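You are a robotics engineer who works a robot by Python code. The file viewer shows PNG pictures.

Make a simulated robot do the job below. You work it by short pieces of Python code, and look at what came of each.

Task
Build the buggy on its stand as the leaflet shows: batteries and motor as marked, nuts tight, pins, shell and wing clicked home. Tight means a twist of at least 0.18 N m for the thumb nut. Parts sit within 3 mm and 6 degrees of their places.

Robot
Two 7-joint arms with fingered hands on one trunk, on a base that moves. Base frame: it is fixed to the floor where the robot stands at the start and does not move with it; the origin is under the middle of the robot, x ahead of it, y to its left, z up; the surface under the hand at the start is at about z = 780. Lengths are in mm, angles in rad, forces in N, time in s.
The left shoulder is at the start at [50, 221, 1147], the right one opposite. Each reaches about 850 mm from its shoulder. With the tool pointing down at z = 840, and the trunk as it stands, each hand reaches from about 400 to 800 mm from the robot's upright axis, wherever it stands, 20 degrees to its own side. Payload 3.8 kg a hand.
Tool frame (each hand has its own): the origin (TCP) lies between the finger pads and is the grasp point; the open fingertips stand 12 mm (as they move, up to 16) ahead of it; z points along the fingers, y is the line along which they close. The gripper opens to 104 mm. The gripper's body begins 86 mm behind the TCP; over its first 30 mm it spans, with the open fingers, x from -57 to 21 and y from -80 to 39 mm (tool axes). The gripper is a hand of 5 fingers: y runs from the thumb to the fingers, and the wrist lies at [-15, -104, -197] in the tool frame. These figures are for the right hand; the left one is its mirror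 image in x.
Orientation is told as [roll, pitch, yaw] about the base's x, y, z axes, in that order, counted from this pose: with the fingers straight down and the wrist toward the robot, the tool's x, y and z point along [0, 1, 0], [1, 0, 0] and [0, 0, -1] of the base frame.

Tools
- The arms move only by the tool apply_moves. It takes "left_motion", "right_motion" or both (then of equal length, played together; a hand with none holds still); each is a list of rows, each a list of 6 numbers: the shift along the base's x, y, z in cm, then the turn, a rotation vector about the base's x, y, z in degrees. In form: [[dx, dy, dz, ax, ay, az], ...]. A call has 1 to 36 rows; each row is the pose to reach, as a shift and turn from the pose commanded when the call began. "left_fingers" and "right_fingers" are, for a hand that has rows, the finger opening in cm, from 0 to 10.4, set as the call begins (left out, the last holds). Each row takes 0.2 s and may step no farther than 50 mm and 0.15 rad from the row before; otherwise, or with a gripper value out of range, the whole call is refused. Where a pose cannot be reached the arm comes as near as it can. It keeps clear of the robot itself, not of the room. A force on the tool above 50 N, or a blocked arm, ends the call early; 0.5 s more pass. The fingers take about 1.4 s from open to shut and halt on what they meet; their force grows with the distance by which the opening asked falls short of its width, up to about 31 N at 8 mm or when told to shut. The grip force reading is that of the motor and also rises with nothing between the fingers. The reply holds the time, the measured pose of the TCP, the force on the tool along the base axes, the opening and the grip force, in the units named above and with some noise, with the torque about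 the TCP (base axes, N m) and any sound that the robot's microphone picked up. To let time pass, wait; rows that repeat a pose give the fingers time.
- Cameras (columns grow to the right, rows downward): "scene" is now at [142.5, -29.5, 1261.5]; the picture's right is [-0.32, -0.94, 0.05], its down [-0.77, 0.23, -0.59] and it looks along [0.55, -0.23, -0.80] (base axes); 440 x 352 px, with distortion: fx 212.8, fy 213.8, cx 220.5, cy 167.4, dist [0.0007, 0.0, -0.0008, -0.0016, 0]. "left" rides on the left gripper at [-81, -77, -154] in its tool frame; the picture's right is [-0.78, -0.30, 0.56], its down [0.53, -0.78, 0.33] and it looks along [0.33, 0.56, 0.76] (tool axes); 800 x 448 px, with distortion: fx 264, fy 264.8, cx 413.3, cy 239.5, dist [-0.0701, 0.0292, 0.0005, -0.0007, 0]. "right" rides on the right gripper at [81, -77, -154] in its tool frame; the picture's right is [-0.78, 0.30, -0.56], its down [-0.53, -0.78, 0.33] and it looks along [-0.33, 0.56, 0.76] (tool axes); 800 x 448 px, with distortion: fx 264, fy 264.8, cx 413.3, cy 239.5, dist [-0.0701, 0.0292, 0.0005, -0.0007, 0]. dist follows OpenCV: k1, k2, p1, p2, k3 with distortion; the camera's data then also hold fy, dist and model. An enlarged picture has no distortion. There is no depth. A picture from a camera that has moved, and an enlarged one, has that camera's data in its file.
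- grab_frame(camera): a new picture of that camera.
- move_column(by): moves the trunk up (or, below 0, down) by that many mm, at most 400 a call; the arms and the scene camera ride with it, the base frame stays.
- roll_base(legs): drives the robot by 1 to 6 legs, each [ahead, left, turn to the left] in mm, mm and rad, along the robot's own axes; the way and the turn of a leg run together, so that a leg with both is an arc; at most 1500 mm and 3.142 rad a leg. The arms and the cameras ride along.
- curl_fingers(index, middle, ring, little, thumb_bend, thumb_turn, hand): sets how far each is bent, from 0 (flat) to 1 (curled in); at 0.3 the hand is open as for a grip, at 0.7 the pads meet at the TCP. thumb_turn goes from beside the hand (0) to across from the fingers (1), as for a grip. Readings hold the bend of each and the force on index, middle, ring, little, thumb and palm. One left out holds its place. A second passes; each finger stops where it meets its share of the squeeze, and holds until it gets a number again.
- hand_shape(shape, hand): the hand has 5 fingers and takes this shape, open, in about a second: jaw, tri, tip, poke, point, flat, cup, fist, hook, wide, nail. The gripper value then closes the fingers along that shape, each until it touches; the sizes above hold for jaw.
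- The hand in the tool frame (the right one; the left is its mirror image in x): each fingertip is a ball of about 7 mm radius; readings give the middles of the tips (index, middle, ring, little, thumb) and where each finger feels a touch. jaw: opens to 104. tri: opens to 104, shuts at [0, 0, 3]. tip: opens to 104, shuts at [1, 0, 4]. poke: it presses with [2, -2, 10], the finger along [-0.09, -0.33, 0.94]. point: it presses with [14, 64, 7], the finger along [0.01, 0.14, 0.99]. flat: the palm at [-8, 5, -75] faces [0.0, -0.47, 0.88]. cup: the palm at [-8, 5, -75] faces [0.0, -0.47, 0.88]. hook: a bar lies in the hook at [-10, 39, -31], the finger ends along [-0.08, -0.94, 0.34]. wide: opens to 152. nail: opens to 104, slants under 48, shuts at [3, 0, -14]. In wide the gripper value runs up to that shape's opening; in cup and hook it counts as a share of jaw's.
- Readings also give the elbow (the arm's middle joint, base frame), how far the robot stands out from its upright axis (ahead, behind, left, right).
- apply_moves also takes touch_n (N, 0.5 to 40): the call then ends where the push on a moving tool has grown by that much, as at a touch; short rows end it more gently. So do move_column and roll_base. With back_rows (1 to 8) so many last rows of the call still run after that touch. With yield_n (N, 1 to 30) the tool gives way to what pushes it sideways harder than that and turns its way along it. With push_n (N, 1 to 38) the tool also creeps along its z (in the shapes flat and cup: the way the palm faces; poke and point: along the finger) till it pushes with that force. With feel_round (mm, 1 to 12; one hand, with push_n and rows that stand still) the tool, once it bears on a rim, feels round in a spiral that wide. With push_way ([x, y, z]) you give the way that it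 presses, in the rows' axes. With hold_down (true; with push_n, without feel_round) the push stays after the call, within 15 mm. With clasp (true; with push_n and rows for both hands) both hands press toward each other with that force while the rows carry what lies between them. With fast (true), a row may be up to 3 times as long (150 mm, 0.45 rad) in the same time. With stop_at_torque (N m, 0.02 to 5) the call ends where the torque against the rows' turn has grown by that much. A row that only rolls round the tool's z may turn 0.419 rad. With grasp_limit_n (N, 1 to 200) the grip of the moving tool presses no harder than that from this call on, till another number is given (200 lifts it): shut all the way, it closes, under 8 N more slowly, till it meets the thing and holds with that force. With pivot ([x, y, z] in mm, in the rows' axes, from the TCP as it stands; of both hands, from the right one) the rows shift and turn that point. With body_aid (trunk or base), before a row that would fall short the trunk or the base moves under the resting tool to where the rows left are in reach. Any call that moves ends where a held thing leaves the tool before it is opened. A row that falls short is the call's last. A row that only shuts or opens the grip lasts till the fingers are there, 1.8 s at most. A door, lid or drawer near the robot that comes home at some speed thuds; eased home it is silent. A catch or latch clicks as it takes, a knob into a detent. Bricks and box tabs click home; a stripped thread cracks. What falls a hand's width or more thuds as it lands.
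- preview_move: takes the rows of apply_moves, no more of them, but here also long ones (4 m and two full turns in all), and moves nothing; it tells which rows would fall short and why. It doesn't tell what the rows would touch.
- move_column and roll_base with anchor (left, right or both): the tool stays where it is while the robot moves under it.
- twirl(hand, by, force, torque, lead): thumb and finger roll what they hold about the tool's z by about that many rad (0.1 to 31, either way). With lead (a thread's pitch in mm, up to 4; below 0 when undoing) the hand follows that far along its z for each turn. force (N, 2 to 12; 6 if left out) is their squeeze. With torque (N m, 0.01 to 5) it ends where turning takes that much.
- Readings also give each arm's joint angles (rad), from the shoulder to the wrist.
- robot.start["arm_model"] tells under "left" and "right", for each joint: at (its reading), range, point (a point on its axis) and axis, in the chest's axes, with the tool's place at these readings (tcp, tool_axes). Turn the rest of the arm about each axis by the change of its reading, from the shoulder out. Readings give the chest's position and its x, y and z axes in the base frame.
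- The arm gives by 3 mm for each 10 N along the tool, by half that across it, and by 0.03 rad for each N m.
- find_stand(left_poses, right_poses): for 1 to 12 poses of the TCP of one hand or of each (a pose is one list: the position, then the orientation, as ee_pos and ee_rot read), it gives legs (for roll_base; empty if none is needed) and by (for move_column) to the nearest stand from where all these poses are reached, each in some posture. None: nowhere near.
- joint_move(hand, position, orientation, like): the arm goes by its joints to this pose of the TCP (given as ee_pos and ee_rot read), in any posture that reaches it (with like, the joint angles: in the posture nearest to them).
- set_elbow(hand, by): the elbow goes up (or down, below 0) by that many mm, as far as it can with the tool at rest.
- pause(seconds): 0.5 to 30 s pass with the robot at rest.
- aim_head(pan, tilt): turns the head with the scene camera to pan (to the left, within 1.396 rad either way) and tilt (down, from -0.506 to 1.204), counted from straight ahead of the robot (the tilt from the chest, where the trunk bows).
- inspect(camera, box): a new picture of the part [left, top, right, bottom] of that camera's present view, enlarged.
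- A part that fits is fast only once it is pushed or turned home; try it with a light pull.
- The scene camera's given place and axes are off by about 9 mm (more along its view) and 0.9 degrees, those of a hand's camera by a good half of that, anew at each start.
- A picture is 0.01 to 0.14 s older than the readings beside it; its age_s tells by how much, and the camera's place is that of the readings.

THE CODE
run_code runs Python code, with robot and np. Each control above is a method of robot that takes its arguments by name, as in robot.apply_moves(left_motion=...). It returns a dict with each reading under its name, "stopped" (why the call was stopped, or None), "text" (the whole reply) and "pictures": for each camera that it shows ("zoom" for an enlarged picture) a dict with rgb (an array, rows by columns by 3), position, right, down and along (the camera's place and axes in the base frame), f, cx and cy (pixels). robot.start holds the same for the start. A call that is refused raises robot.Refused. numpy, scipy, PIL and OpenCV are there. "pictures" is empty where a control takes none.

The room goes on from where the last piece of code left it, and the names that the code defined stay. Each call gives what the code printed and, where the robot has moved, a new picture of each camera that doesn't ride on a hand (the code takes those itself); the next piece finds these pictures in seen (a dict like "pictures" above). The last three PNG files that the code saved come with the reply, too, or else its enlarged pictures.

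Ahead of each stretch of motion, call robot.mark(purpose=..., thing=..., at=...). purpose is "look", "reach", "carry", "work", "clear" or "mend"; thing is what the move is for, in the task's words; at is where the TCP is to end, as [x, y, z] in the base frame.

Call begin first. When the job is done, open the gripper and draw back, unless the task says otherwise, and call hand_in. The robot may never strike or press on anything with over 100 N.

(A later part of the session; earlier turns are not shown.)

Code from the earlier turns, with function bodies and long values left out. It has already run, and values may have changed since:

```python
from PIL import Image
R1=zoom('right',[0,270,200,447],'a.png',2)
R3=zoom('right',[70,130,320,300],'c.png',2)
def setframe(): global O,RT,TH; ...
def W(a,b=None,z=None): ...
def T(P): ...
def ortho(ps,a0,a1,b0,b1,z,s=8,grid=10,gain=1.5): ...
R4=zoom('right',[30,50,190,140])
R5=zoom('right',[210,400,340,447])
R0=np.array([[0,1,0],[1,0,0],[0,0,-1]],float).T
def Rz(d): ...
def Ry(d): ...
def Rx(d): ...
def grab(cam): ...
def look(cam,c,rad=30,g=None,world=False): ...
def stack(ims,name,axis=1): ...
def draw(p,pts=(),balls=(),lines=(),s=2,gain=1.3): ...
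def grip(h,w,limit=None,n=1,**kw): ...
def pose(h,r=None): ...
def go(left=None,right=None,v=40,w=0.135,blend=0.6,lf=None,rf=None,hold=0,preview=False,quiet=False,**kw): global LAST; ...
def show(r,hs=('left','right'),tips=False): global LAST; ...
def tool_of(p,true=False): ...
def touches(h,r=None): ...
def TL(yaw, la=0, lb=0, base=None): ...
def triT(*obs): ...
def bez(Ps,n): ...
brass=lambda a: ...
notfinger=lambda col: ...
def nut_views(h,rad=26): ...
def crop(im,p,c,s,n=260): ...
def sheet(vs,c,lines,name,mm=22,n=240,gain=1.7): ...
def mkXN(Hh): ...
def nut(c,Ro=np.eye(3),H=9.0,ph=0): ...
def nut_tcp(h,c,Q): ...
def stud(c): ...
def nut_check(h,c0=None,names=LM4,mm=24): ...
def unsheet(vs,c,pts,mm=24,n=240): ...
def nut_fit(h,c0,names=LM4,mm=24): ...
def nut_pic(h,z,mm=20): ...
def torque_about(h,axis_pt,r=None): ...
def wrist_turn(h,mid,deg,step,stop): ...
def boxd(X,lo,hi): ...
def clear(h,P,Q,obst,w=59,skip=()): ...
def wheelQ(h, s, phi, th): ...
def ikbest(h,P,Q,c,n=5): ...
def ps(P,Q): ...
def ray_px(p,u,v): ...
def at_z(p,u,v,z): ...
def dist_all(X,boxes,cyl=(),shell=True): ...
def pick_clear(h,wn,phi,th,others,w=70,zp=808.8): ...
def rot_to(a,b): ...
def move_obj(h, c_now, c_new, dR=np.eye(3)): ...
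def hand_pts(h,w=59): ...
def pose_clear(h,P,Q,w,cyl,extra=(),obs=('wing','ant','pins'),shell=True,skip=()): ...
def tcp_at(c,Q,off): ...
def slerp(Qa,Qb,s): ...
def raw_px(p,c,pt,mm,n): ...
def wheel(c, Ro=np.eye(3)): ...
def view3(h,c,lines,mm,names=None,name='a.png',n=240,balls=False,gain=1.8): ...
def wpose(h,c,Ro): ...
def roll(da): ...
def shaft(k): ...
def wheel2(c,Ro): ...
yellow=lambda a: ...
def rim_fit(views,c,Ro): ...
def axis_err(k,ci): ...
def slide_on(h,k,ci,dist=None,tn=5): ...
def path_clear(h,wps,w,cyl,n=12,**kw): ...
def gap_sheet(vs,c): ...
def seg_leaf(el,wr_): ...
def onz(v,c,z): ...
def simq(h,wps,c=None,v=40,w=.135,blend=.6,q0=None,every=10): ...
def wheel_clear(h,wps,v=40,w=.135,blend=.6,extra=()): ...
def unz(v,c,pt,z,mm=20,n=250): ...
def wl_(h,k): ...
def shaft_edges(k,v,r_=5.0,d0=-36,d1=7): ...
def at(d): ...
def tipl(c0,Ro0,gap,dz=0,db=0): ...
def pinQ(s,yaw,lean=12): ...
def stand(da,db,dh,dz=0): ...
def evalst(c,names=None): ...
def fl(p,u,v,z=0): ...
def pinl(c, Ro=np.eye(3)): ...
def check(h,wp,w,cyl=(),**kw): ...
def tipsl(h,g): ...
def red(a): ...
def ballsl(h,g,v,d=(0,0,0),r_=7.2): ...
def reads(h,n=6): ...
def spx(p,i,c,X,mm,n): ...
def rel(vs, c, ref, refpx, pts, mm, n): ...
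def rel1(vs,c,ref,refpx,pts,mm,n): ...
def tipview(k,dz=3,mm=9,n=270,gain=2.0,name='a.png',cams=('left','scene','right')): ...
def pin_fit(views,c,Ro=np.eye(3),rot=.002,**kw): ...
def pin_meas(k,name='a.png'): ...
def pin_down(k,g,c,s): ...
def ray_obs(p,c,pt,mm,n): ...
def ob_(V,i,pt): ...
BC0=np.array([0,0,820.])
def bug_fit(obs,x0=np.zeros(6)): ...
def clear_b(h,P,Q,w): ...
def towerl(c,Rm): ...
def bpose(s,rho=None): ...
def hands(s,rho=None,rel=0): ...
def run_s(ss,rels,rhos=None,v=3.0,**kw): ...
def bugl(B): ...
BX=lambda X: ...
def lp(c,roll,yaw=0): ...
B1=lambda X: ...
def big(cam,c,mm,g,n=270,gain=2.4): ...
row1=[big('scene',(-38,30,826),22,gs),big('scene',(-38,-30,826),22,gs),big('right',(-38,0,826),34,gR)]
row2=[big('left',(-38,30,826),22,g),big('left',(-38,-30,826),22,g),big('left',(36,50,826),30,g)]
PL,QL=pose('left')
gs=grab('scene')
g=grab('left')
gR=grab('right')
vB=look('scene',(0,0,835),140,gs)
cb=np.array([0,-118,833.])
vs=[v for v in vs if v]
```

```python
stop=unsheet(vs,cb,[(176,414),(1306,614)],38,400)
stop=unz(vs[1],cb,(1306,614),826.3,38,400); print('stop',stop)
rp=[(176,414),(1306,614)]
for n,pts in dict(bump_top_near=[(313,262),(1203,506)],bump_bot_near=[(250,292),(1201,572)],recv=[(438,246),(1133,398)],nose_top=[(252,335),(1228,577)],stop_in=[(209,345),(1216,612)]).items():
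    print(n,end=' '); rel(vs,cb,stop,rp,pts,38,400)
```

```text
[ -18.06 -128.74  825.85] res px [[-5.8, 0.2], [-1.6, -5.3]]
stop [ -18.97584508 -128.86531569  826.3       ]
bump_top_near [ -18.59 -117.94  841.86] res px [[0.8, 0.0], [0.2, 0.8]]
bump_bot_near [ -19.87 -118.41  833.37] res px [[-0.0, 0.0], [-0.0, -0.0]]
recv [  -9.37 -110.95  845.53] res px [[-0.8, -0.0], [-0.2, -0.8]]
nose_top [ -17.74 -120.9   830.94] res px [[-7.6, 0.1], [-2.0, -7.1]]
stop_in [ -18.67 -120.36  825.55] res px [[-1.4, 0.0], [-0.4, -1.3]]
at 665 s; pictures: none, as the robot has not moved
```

```python
cB=np.array([5.5,-116.3,834.6]); RbB=Rz(4.2)@Ry(8); QB=RT@RbB@Rx(14)@R0; OFFR=np.array([.3,.3,3.4]); zB=-(RT.T@QB)[:,2]
Ph=tcp_at(cB+zB*27,QB,OFFR); PR,QR=pose('right'); PL,QL=pose('left'); print(Ph,zB)
wr=[(PR+[0,-4,16],slerp(QR,QB,.05),12),(Ph+[-4,-4,16],slerp(QR,QB,.6)),(Ph,QB,12)]
print([clear_b('right',tcp_at(cB+zB*d,QB,OFFR),QB,60) for d in (27,10,0)])
if check('right',wr,100):
    robot.mark(purpose='mend',thing='buggy back into its stand (grip the bumper)',at=[float(x) for x in W(tcp_at(cB,QB,OFFR))])
    r=go(left=[(PL+[5.8,.3,-3.8],QL,2)],right=wr,blend=.4)
    r=robot.hand_shape(shape='tip',hand='right'); show(r)
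    def bumpl(c,Rm): return [W(c+np.array([(25,2.7,4.5),(-25,2.7,4.5),(-25,-2.7,4.5),(25,-2.7,4.5),(25,2.7,4.5)])@Rm.T),W(c+np.array([(-25,0,4.5),(-25,0,-4.5)])@Rm.T)]
    gR=grab('right'); gs=grab('scene'); P,Q=tool_of(gR,True); print(T(P+Q@OFFR))
    vs=[v for v in (look('right',cB,55,gR),look('scene',cB,55,gs)) if v]
    stack([sheet([v],cB+[0,0,8],bumpl(cB,RbB)+ballsl('right',gR,v),None,52,400,2.3) for v in vs],'a.png',1)
```

```text
[   9.84775051 -123.646823    863.77980907] [ 0.15239434 -0.23138219  0.96085287]
[(10.6, 0), (6.6, 0), (-0.1, 1)]
right err 0.0 margin 0.22 [ 1.04  1.07 -1.16  2.28  0.76 -1.29  1.44] [-156. -507. 1057.] [(4.4, 1), (11.3, 1), (-3.5, 0)]
t 668.8 stopped: None
left T [-10.2 122.9 853.6] yaw 1.1 z [-0.043 -0.006 -0.999] F [-0.4  2.3  2.1] M [-0.01  0.03 -0.01] w 12.8 gf 15.7 ff [14.8, 0.0, 0.1, 0.0, 14.7, 0.0]
   q [ 1.21  0.94 -1.33  2.13  0.73 -1.23  1.02] el [-329.  382. 1062.] tips [-0.2, 15.1, 4.3] [0.4, -12.3, 2.7]
right T [  10.9 -122.3  863.8] yaw 4.2 z [-0.153  0.233 -0.96 ] F [-0.7  0.9  0.4] M [-0.01  0.01  0.04] w 0.0 gf 0.1 ff [0.0, 0.0, 0.1, 0.0, 0.0, 0.0]
   q [ 1.34  1.11 -1.47  2.28  0.82 -1.2   1.54] el [-142. -510. 1095.] tips [14.3, 63.1, 0.4] [18.0, 31.1, -26.7]
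  > left_touch: [[-1.2, 11.1, 3.3], -, -, -, [0.9, -8.3, 2.9]]
t 669.7 stopped: None
left T [-10.2 122.9 853.5] yaw 1.1 z [-0.043 -0.006 -0.999] F [0.1 0.3 2.2] M [-0.02 -0.01 -0.01] w 12.8 gf 16.7 ff [14.8, 0.0, 0.1, 0.0, 14.6, 0.0]
   q [ 1.21  0.94 -1.33  2.13  0.73 -1.23  1.02] el [-329.  382. 1062.] tips [-0.2, 15.1, 4.3] [0.4, -12.3, 2.7]
right T [  10.5 -122.2  863.7] yaw 4.2 z [-0.151  0.234 -0.96 ] F [-0.9  0.6  0.3] M [-0.02  0.    0.  ] w 98.5 gf 0.0 ff [0.1, 0.0, 0.0, 0.1, 0.0, 0.0]
   q [ 1.33  1.11 -1.47  2.28  0.82 -1.2   1.54] el [-142. -510. 1095.] tips [1.2, 58.8, 1.4] [0.1, -57.1, 2.4]
  > left_touch: [[-0.6, 10.9, 4.5], -, -, -, [0.1, -8.3, 3.7]]
[  12.08120091 -122.93011896  861.74937476]
at 670 s; pictures: scene, a.png
```

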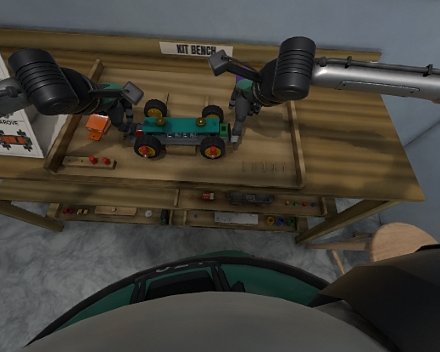

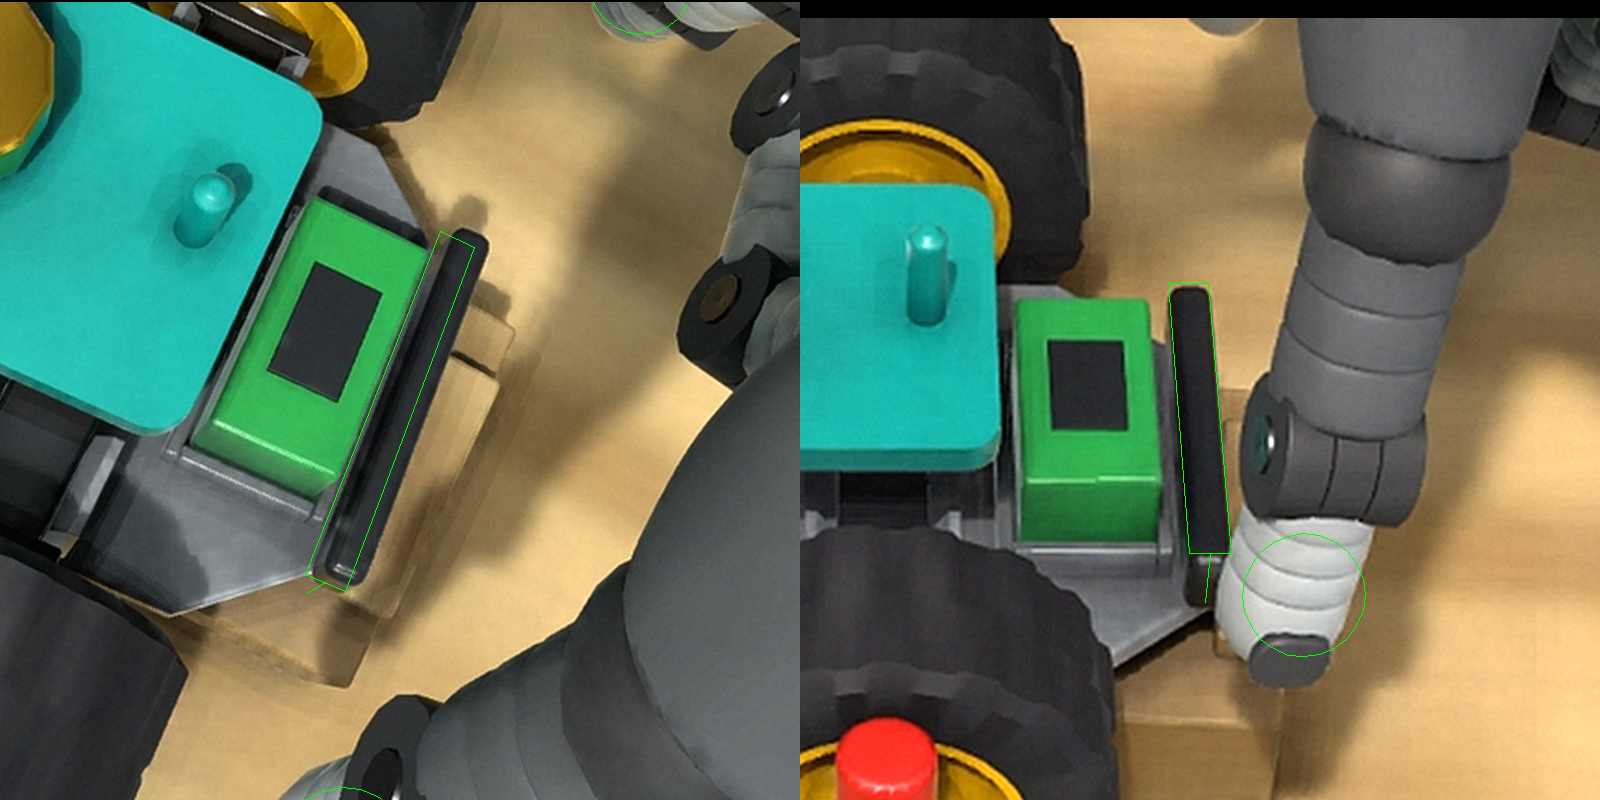

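```python
PR,QR=pose('right'); d=np.array([-5.8,4.8,-26.2])
r=go(right=[(PR+d*.25+[-.6,-.5,0],QR,2.2),(PR+d,QR,4.5)],rf=61,touch_n=3,blend=.3); print(touches('right'))
gR=grab('right'); gs=grab('scene'); P,Q=tool_of(gR,True); print(T(P+Q@OFFR))
vs=[v for v in (look('right',cB,55,gR),look('scene',cB,55,gs)) if v]
stack([sheet([v],cB,bumpl(cB,RbB)+ballsl('right',gR,v),None,50,400,2.3) for v in vs],'a.png',1)
```

```text
t 671.9 stopped: None
right T [   5.  -117.6  837.6] yaw 4.2 z [-0.151  0.234 -0.96 ] F [-0.5  0.3  0. ] M [0. 0. 0.] w 61.3 gf 0.0 ff [0.0, 0.0, 0.0, 0.0, 0.0, 0.0]
   q [ 1.28  1.08 -1.5   2.26  0.73 -1.18  1.58] el [-140. -503. 1081.] tips [-0.1, 36.8, 4.4] [-0.8, -39.5, 2.3]
  > left_touch: [[-1.5, 10.4, 3.7], -, -, -, [-0.1, -8.5, 2.6]]
None
[   5.95033233 -115.5215482   834.34843997]
at 672 s; pictures: scene, a.png
```

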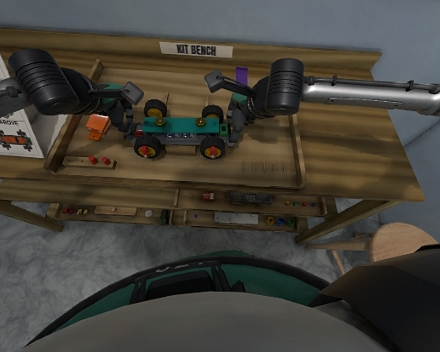

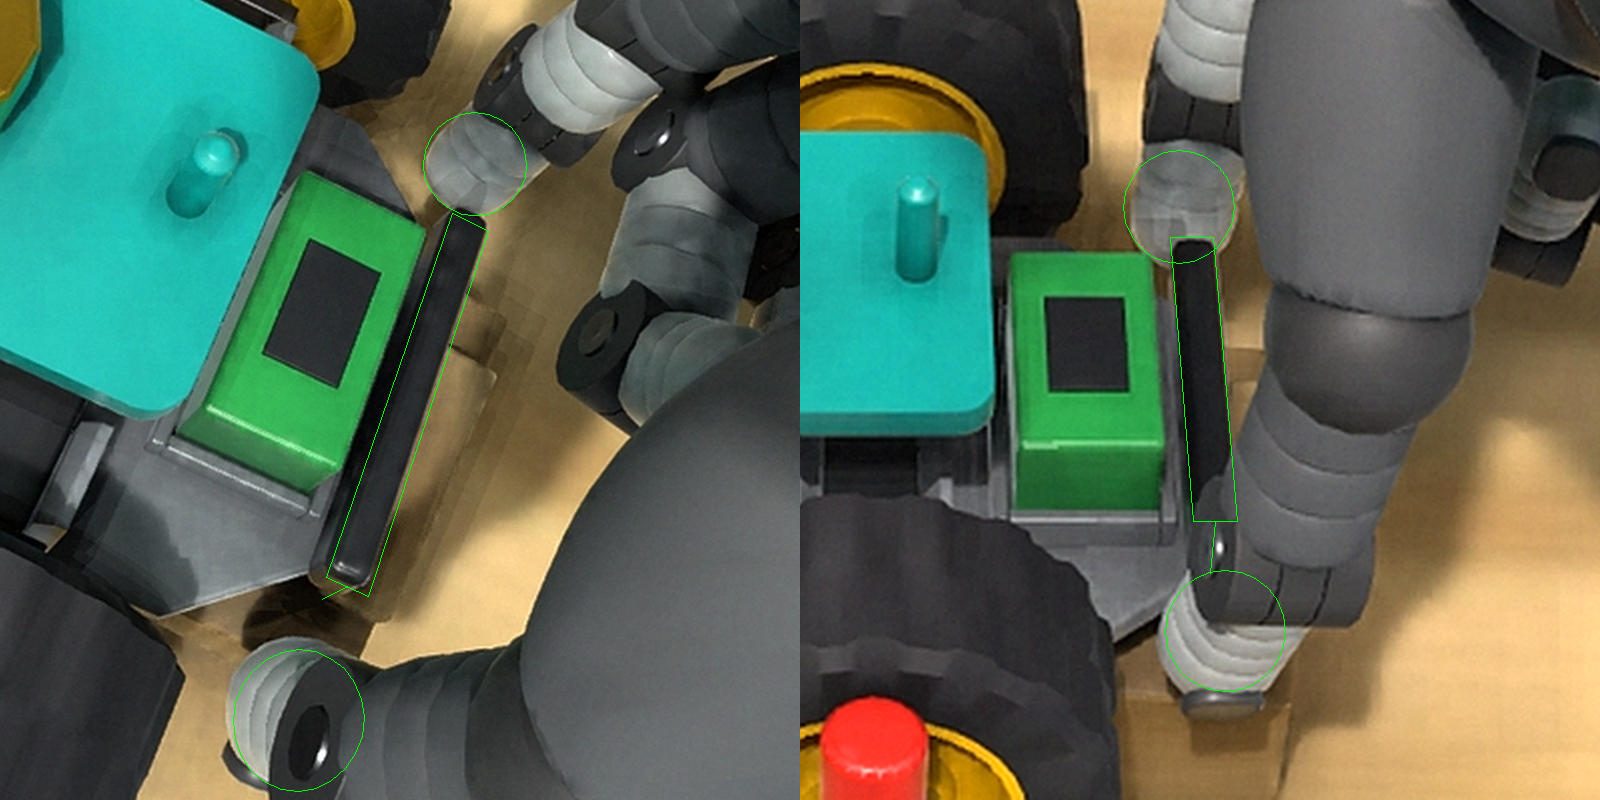

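```python
r=grip('right',38,limit=18,n=3); print(touches('right'))
if r['right_grip_force']>10 and r['right_grip_width']>35:
    PR,QR=pose('right')
    r=go(right=[(PR+[0,0,10],QR,1.5)],touch_n=12,blend=.2,hold=1); show(r,['left']); print(touches('right'))
gs=grab('scene'); g=grab('left'); gR=grab('right')
vB=look('scene',(0,0,835),140,gs); draw(vB,lines=bugl(B1),s=3,gain=1.8).save('a.png')
stack([big('right',(0,-121,830),40,gR),big('scene',(-12,-121,826),22,gs),big('scene',(-15,134,826),22,gs)],'b.png',1)
```

```text
t 673.4 stopped: None
right T [   5.6 -117.8  837.4] yaw 4.2 z [-0.152  0.23  -0.961] F [ 2.1 -0.2 -0.1] M [ 0.    0.   -0.06] w 45.3 gf 17.7 ff [17.9, 0.0, 0.1, 0.1, 16.1, 0.0]
   q [ 1.28  1.08 -1.5   2.26  0.73 -1.18  1.58] el [-140. -503. 1081.] tips [1.1, 30.3, 3.4] [0.2, -29.6, 3.2]
  > left_touch: [[-1.2, 10.8, 3.7], -, -, -, [0.9, -8.6, 2.6]]
  > right_touch: [[0.8, 26.9, 4.3], -, -, -, [-0.6, -25.4, 2.7]]
[[0.8, 26.9, 4.3], None, None, None, [-0.6, -25.4, 2.7]]
t 675.7 stopped: None
right T [   4.3 -117.5  847.4] yaw 4.3 z [-0.154  0.232 -0.961] F [-1.  -0.3 -1.3] M [ 0.05  0.02 -0.01] w 39.7 gf 3.1 ff [1.9, 0.1, 0.0, 0.0, 2.9, 0.1]
   q [ 1.33  1.09 -1.51  2.27  0.76 -1.19  1.58] el [-141. -502. 1092.] tips [-0.1, 27.1, 4.6] [0.2, -26.3, 2.4]
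  > left_touch: [[-0.7, 8.7, 3.6], -, -, -, [0.0, -9.2, 2.6]]
  > right_touch: [[0.1, 21.8, 4.6], -, -, -, [-3.8, -28.8, 10.4]]
t 675.7 stopped: None
left T [ -9.7 123.5 851.5] yaw 1.1 z [-0.041 -0.004 -0.999] F [ 0.2  0.3 -1.7] M [-0.   -0.03  0.  ] w 13.6 gf 15.8 ff [14.3, 0.1, 0.0, 0.1, 14.5, 0.0]
   q [ 1.21  0.94 -1.33  2.13  0.73 -1.23  1.03] el [-327.  383. 1059.] tips [-1.0, 13.3, 3.7] [-0.4, -13.4, 2.5]
  > left_touch: [[-0.7, 8.7, 3.6], -, -, -, [0.0, -9.2, 2.6]]
  > right_touch: [[0.1, 21.8, 4.6], -, -, -, [-3.8, -28.8, 10.4]]
[[0.1, 21.8, 4.6], None, None, None, [-3.8, -28.8, 10.4]]
at 676 s; pictures: scene, a.png, b.png
```

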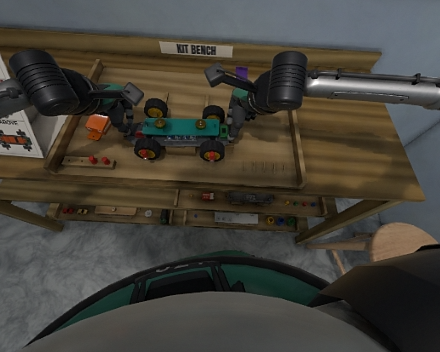

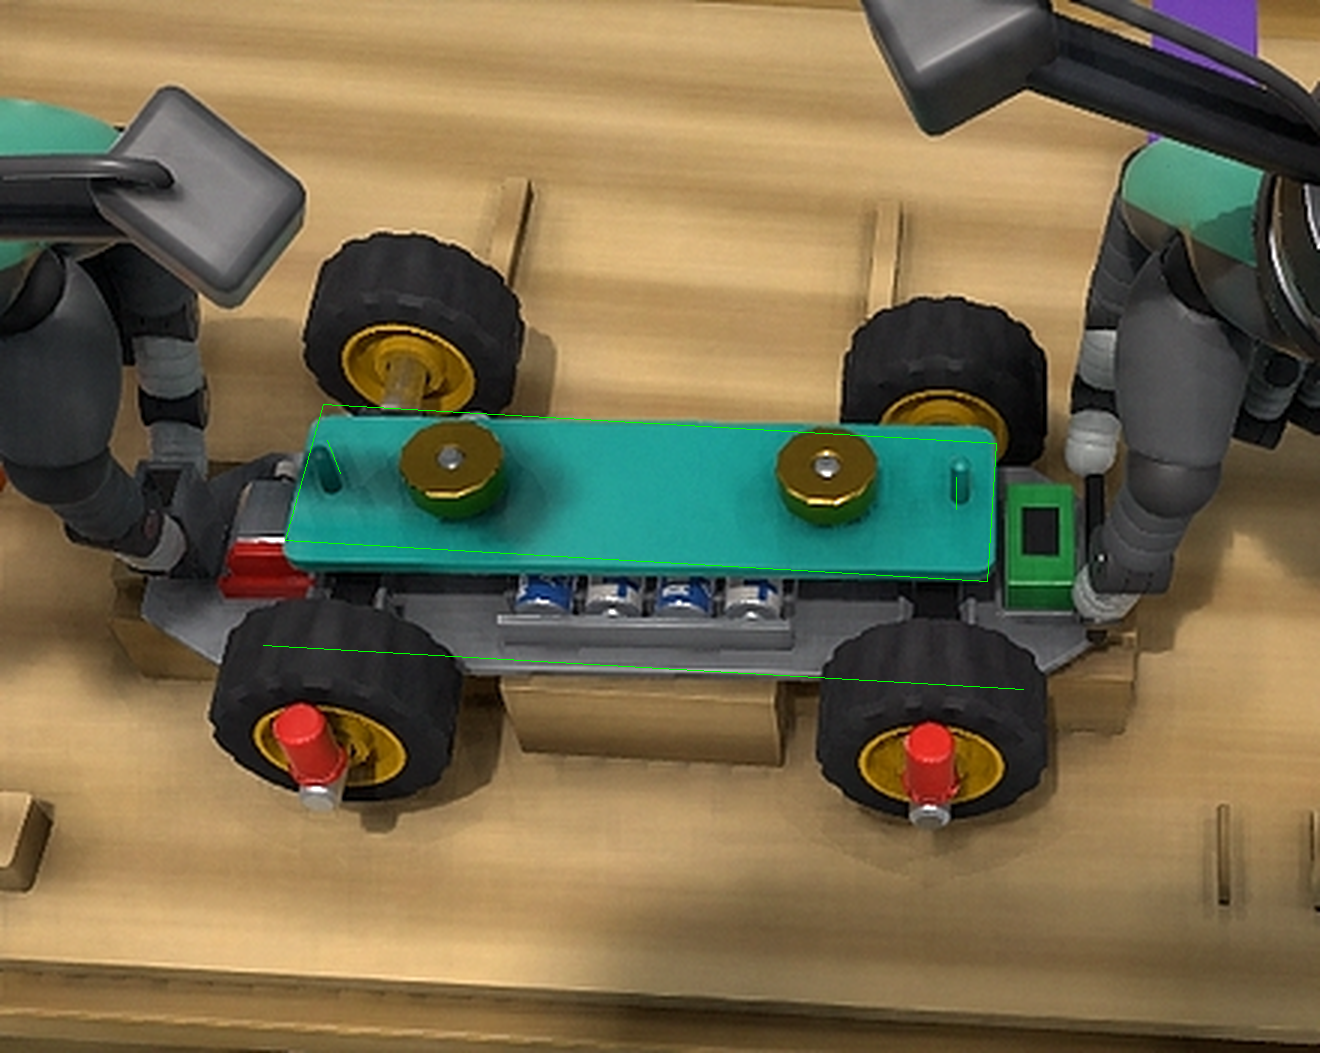

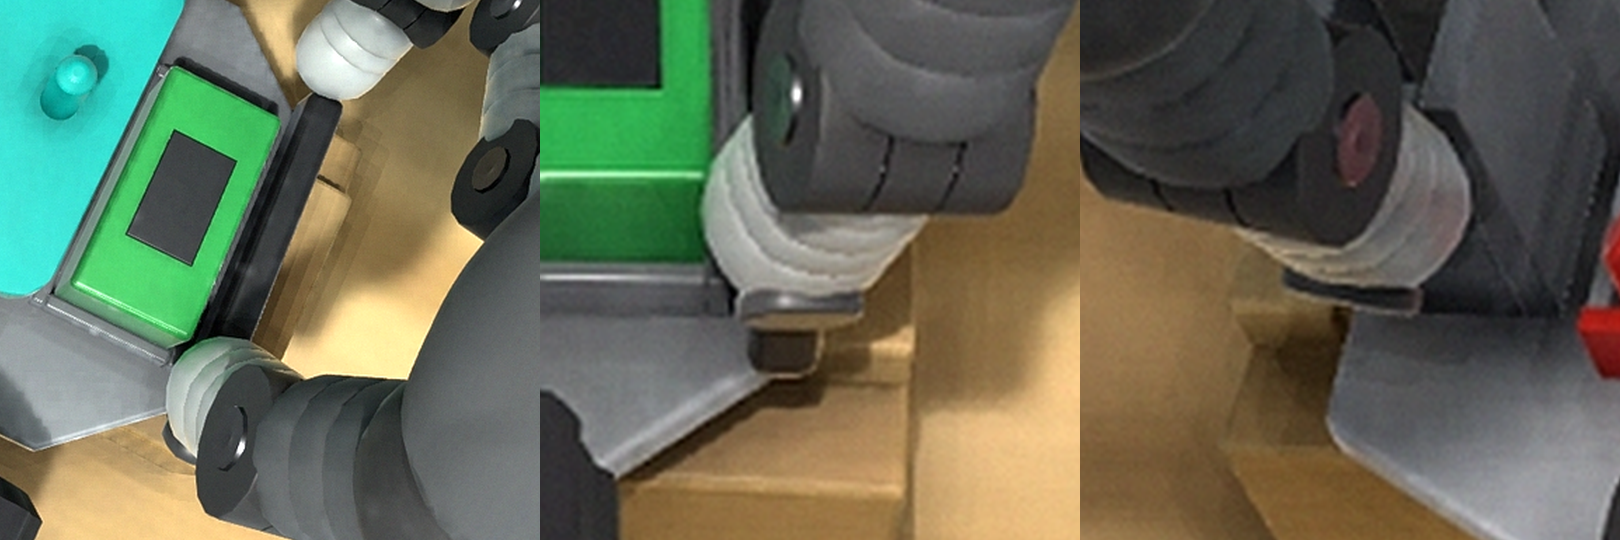

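```python
CS=[np.array(c,float) for c in ((-20,75,850),(-20,-70,850))]
VL=[look('left',c,65,g) for c in CS]; VS=[look('scene',c,68,gs) for c in CS]; VR=[look('right',c,65,gR) for c in CS]
sheet([VL[0],VS[0]],CS[0],[],'a.png',62,400,2.1); sheet([VR[1],VS[1]],CS[1],[],'b.png',62,400,2.1)
```

```text
at 676 s; pictures: a.png, b.png
```

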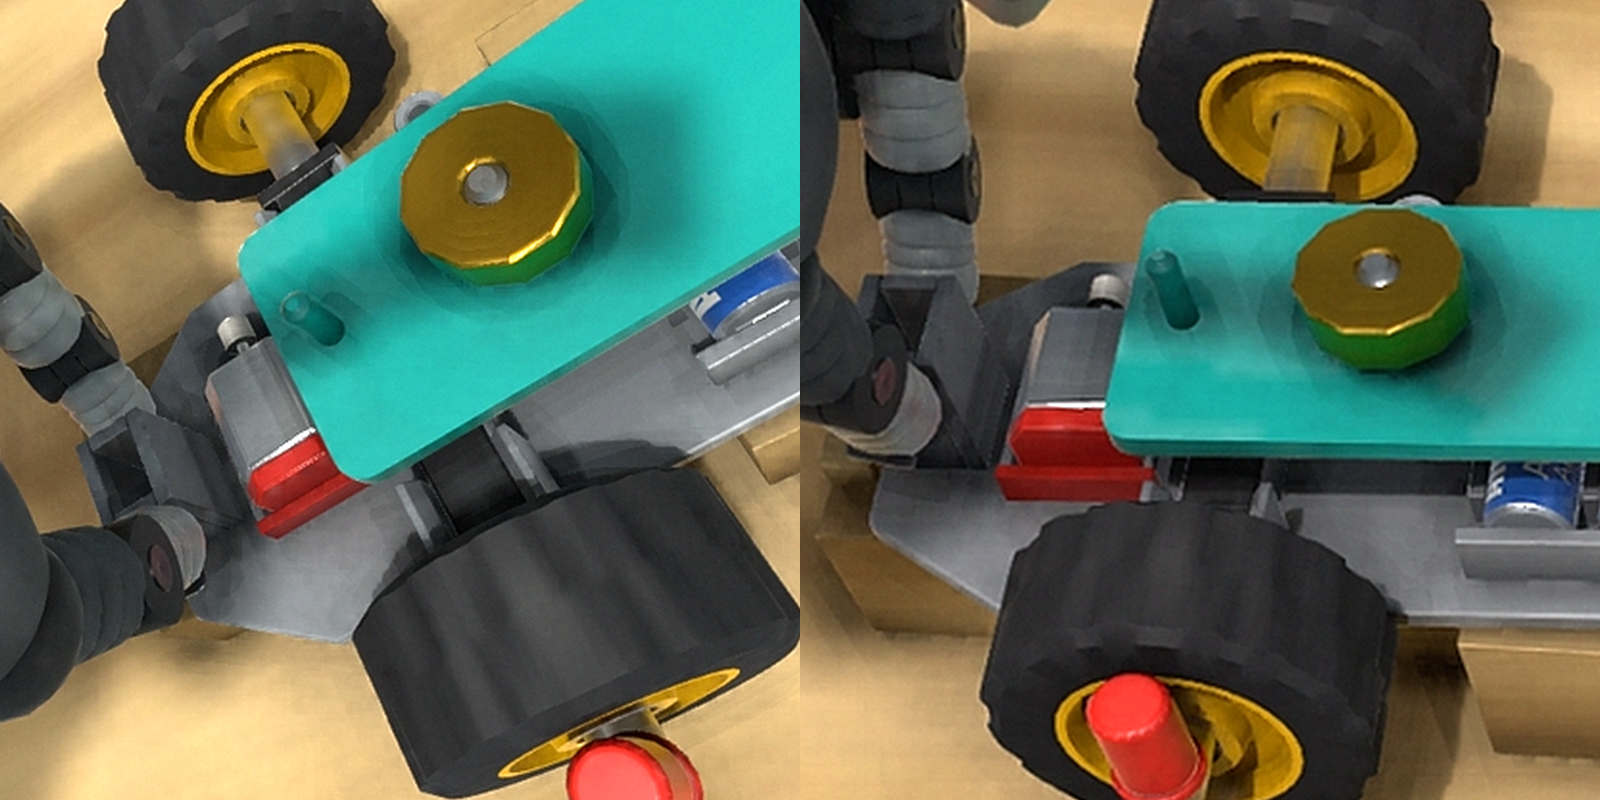

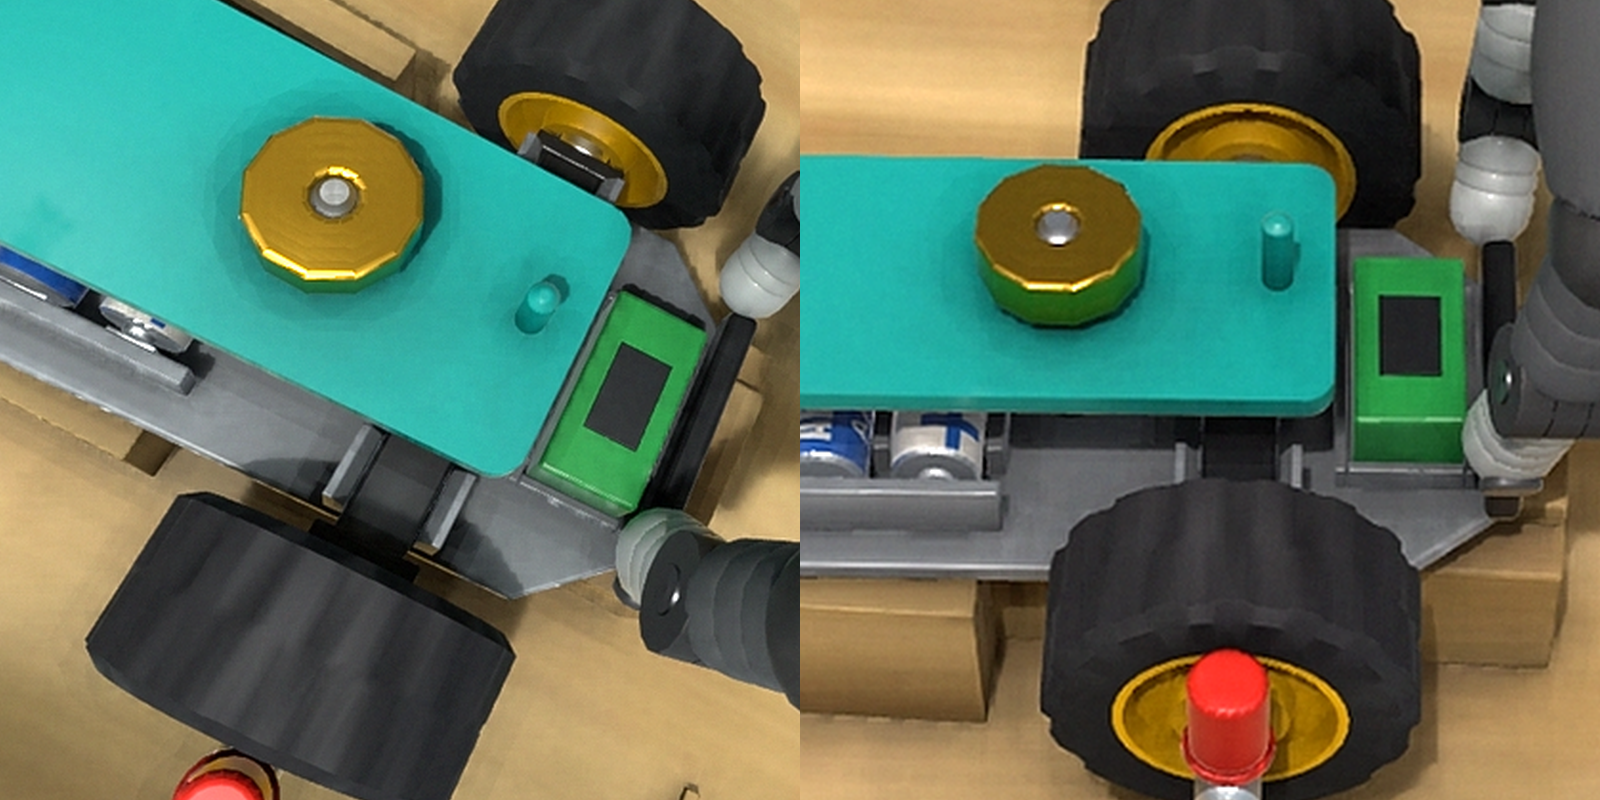

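```python
bobs={'pegR':[ob_(VL,0,(293,303)),ob_(VS,0,(1160,259))],'studR':[ob_(VL,0,(484,180)),ob_(VS,0,(1375,268))],
     'studF':[ob_(VS,1,(1056,224)),ob_(VR,1,(334,194))],'pegF':[ob_(VR,1,(545,296)),ob_(VS,1,(1278,220))],'pinFN':[ob_(VS,1,(1228,681))],'pinRN':[ob_(VS,0,(1127,705)),ob_(VL,0,(621,782))]}
for k,o in bobs.items():
    if len(o)>1: print(k,triT(*o).round(1))
tb,Rb=bug_fit(bobs); BX=lambda X:BC0+tb+(np.array(X,float)-BC0)@Rb.T
for n,X in dict(mid_far=(36,-36,819.8),mid_far2=(36,36,819.8),mid_near=(-36,-36,819.8),mid_near2=(-36,36,819.8),nose_n=(-24,-120,819.8),nose_f=(24,-120,819.8),tail_n=(-19,133.3,819.8),tail_f=(19,133.3,819.8),tower=(0,124.5,850)).items(): print(n,BX(X).round(1))
```

```text
pegR [ -2.7  80.9 862.9]
studR [ -3.6  47.2 865.4]
studF [ -1.7 -46.8 867.9]
pegF [  0.  -80.6 869.8]
pinRN [-78.4  71.7 854.8]
shift [-3.3 -0.7  4.5] rot about z,a,b [ 2.  -1.   0.3] res 2.9
mid_far [ 33.9 -35.4 824.8]
mid_far2 [ 31.5  36.5 823.5]
mid_near [-38.  -37.9 825.1]
mid_near2 [-40.5  34.  823.9]
nose_n [ -23.1 -121.4  826.4]
nose_f [  24.8 -119.8  826.2]
tail_n [-26.8 131.9 822.2]
tail_f [ 11.2 133.1 822. ]
tower [ -7.4 124.2 852.4]
at 676 s; pictures: none, as the robot has not moved
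```

```python
PL,QL=pose('left'); PR,QR=pose('right'); Qf=TL(0,1)
wl=[(PL+[1,0,1.5],QL,1.5),(PL+[7.4,.7,1.5],Qf,1.8),(PL+[7.4,.7,-4],Qf,1.5)]
wr=[(PR+[0,0,0],QR,1.5),(PR+[-.8,.7,0],QR,.22),(PR+[-.8,.7,-5.5],QR,1.5)]
r=go(left=wl,right=wr,touch_n=6,blend=.2,hold=1); print(touches('left'),touches('right'))
gs=grab('scene'); g=grab('left'); gR=grab('right')
vB=look('scene',(0,0,835),140,gs); draw(vB,lines=bugl(B1),s=3,gain=1.8).save('a.png')
stack([big('right',(0,-121,830),40,gR),big('scene',(-12,-121,826),22,gs),big('scene',(-15,134,826),22,gs)],'b.png',1)
stack([big('left',(-38,30,826),22,g),big('scene',(-38,0,826),45,gs),big('right',(-38,-30,826),22,gR)],'c.png',1)
```

```text
t 677.6 stopped: stopped in row 6 (right hand): the held thing left the tool; the commanded pose is now the measured one
left T [ -5.9 124.5 853.2] yaw -0.1 z [-0.032 -0.006 -0.999] F [ 0.1 -1.3 -1.4] M [0.01 0.03 0.  ] w 13.6 gf 16.0 ff [14.6, 0.0, 0.1, 0.0, 14.4, 0.0]
   q [ 1.21  0.94 -1.33  2.12  0.73 -1.21  1.  ] el [-328.  383. 1061.] tips [-1.0, 13.3, 3.7] [-0.4, -13.4, 2.5]
right T [   4.4 -116.9  848.6] yaw 4.3 z [-0.152  0.232 -0.961] F [-0.1 -0.1  0.2] M [ 0.03  0.03 -0.02] w 37.2 gf 0.1 ff [0.0, 0.0, 0.0, 0.1, 0.1, 0.0]
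   q [ 1.33  1.09 -1.51  2.27  0.76 -1.19  1.58] el [-141. -502. 1092.] tips [-0.1, 27.1, 4.6] [0.2, -26.3, 2.4]
  > left_touch: [[-0.5, 9.0, 4.2], -, -, -, [-0.6, -8.5, 2.8]]
  > stopped in row 6 (right hand): the held thing left the tool; the commanded pose is now the measured one
[[-0.5, 9.0, 4.2], None, None, None, [-0.6, -8.5, 2.8]] None
at 678 s; pictures: scene, a.png, b.png, c.png
```

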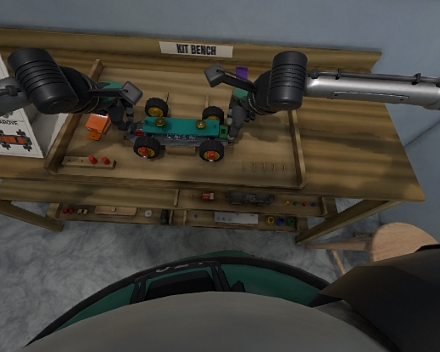

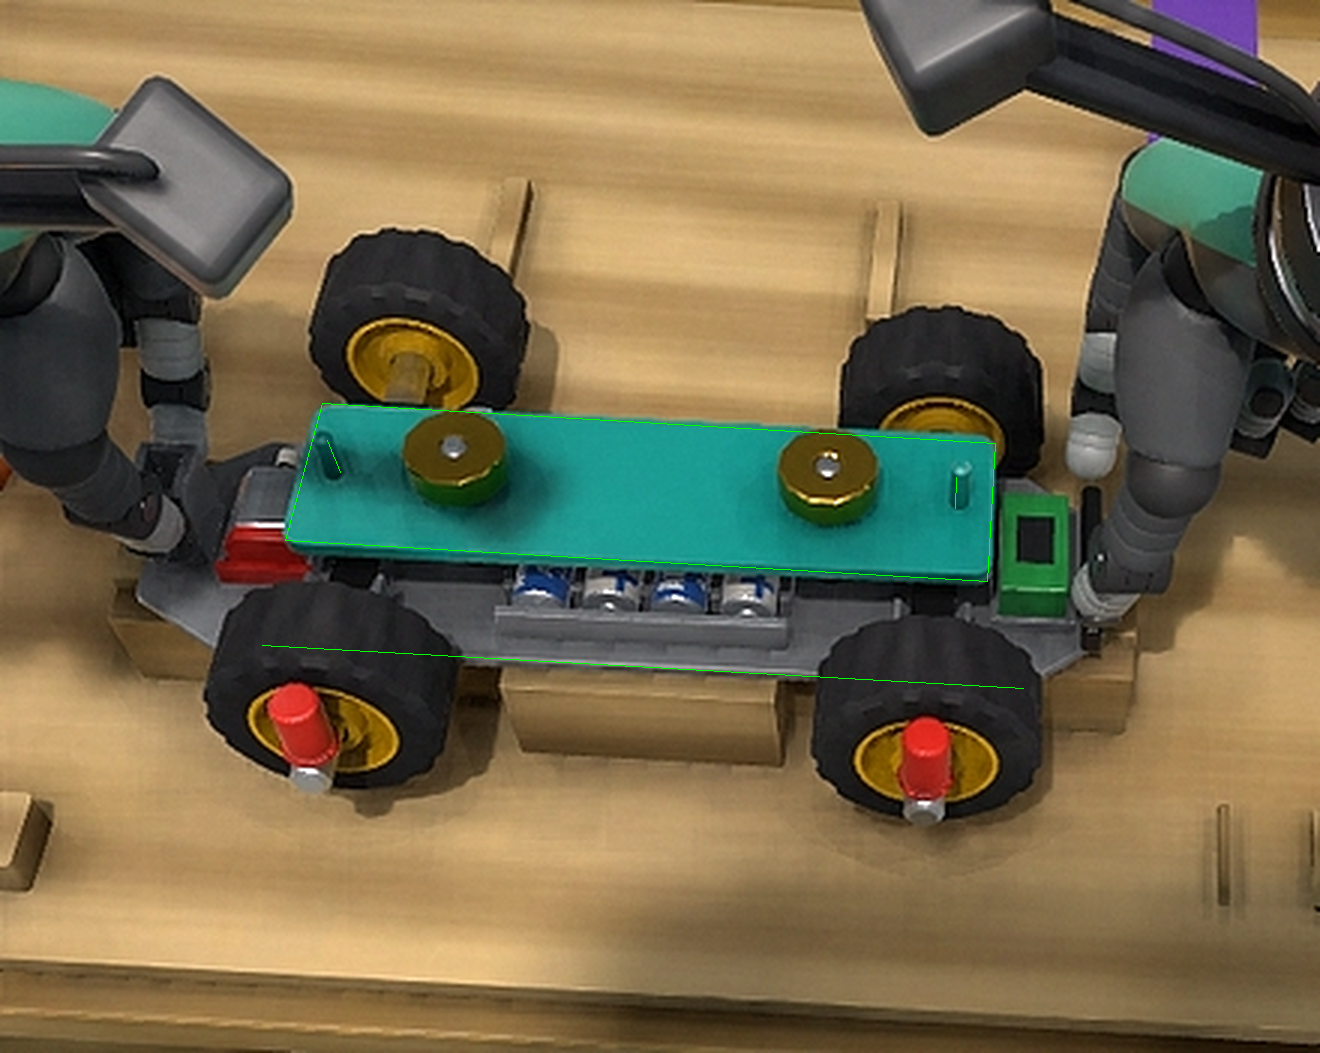

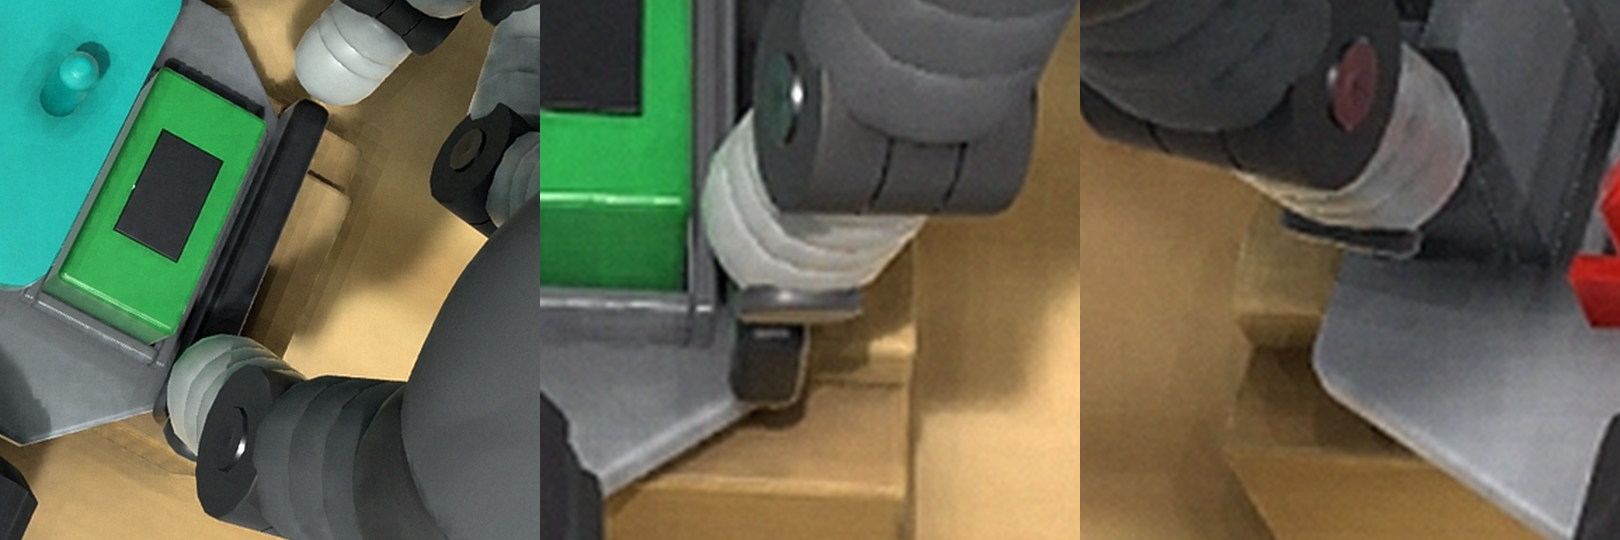

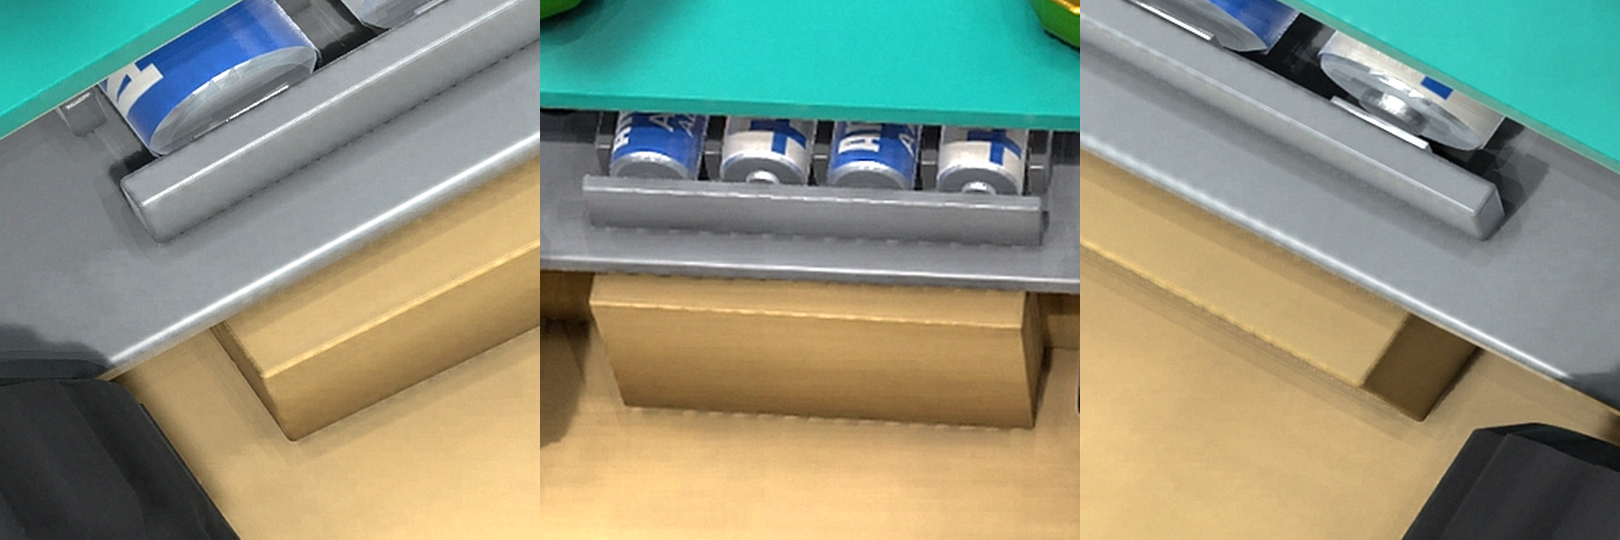

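```python
VL=[look('left',c,65,g) for c in CS]; VS=[look('scene',c,68,gs) for c in CS]; VR=[look('right',c,65,gR) for c in CS]
sheet([VL[0],VS[0]],CS[0],[],'a.png',62,400,2.1); sheet([VR[1],VS[1]],CS[1],[],'b.png',62,400,2.1)
```

```text
at 678 s; pictures: a.png, b.png
```

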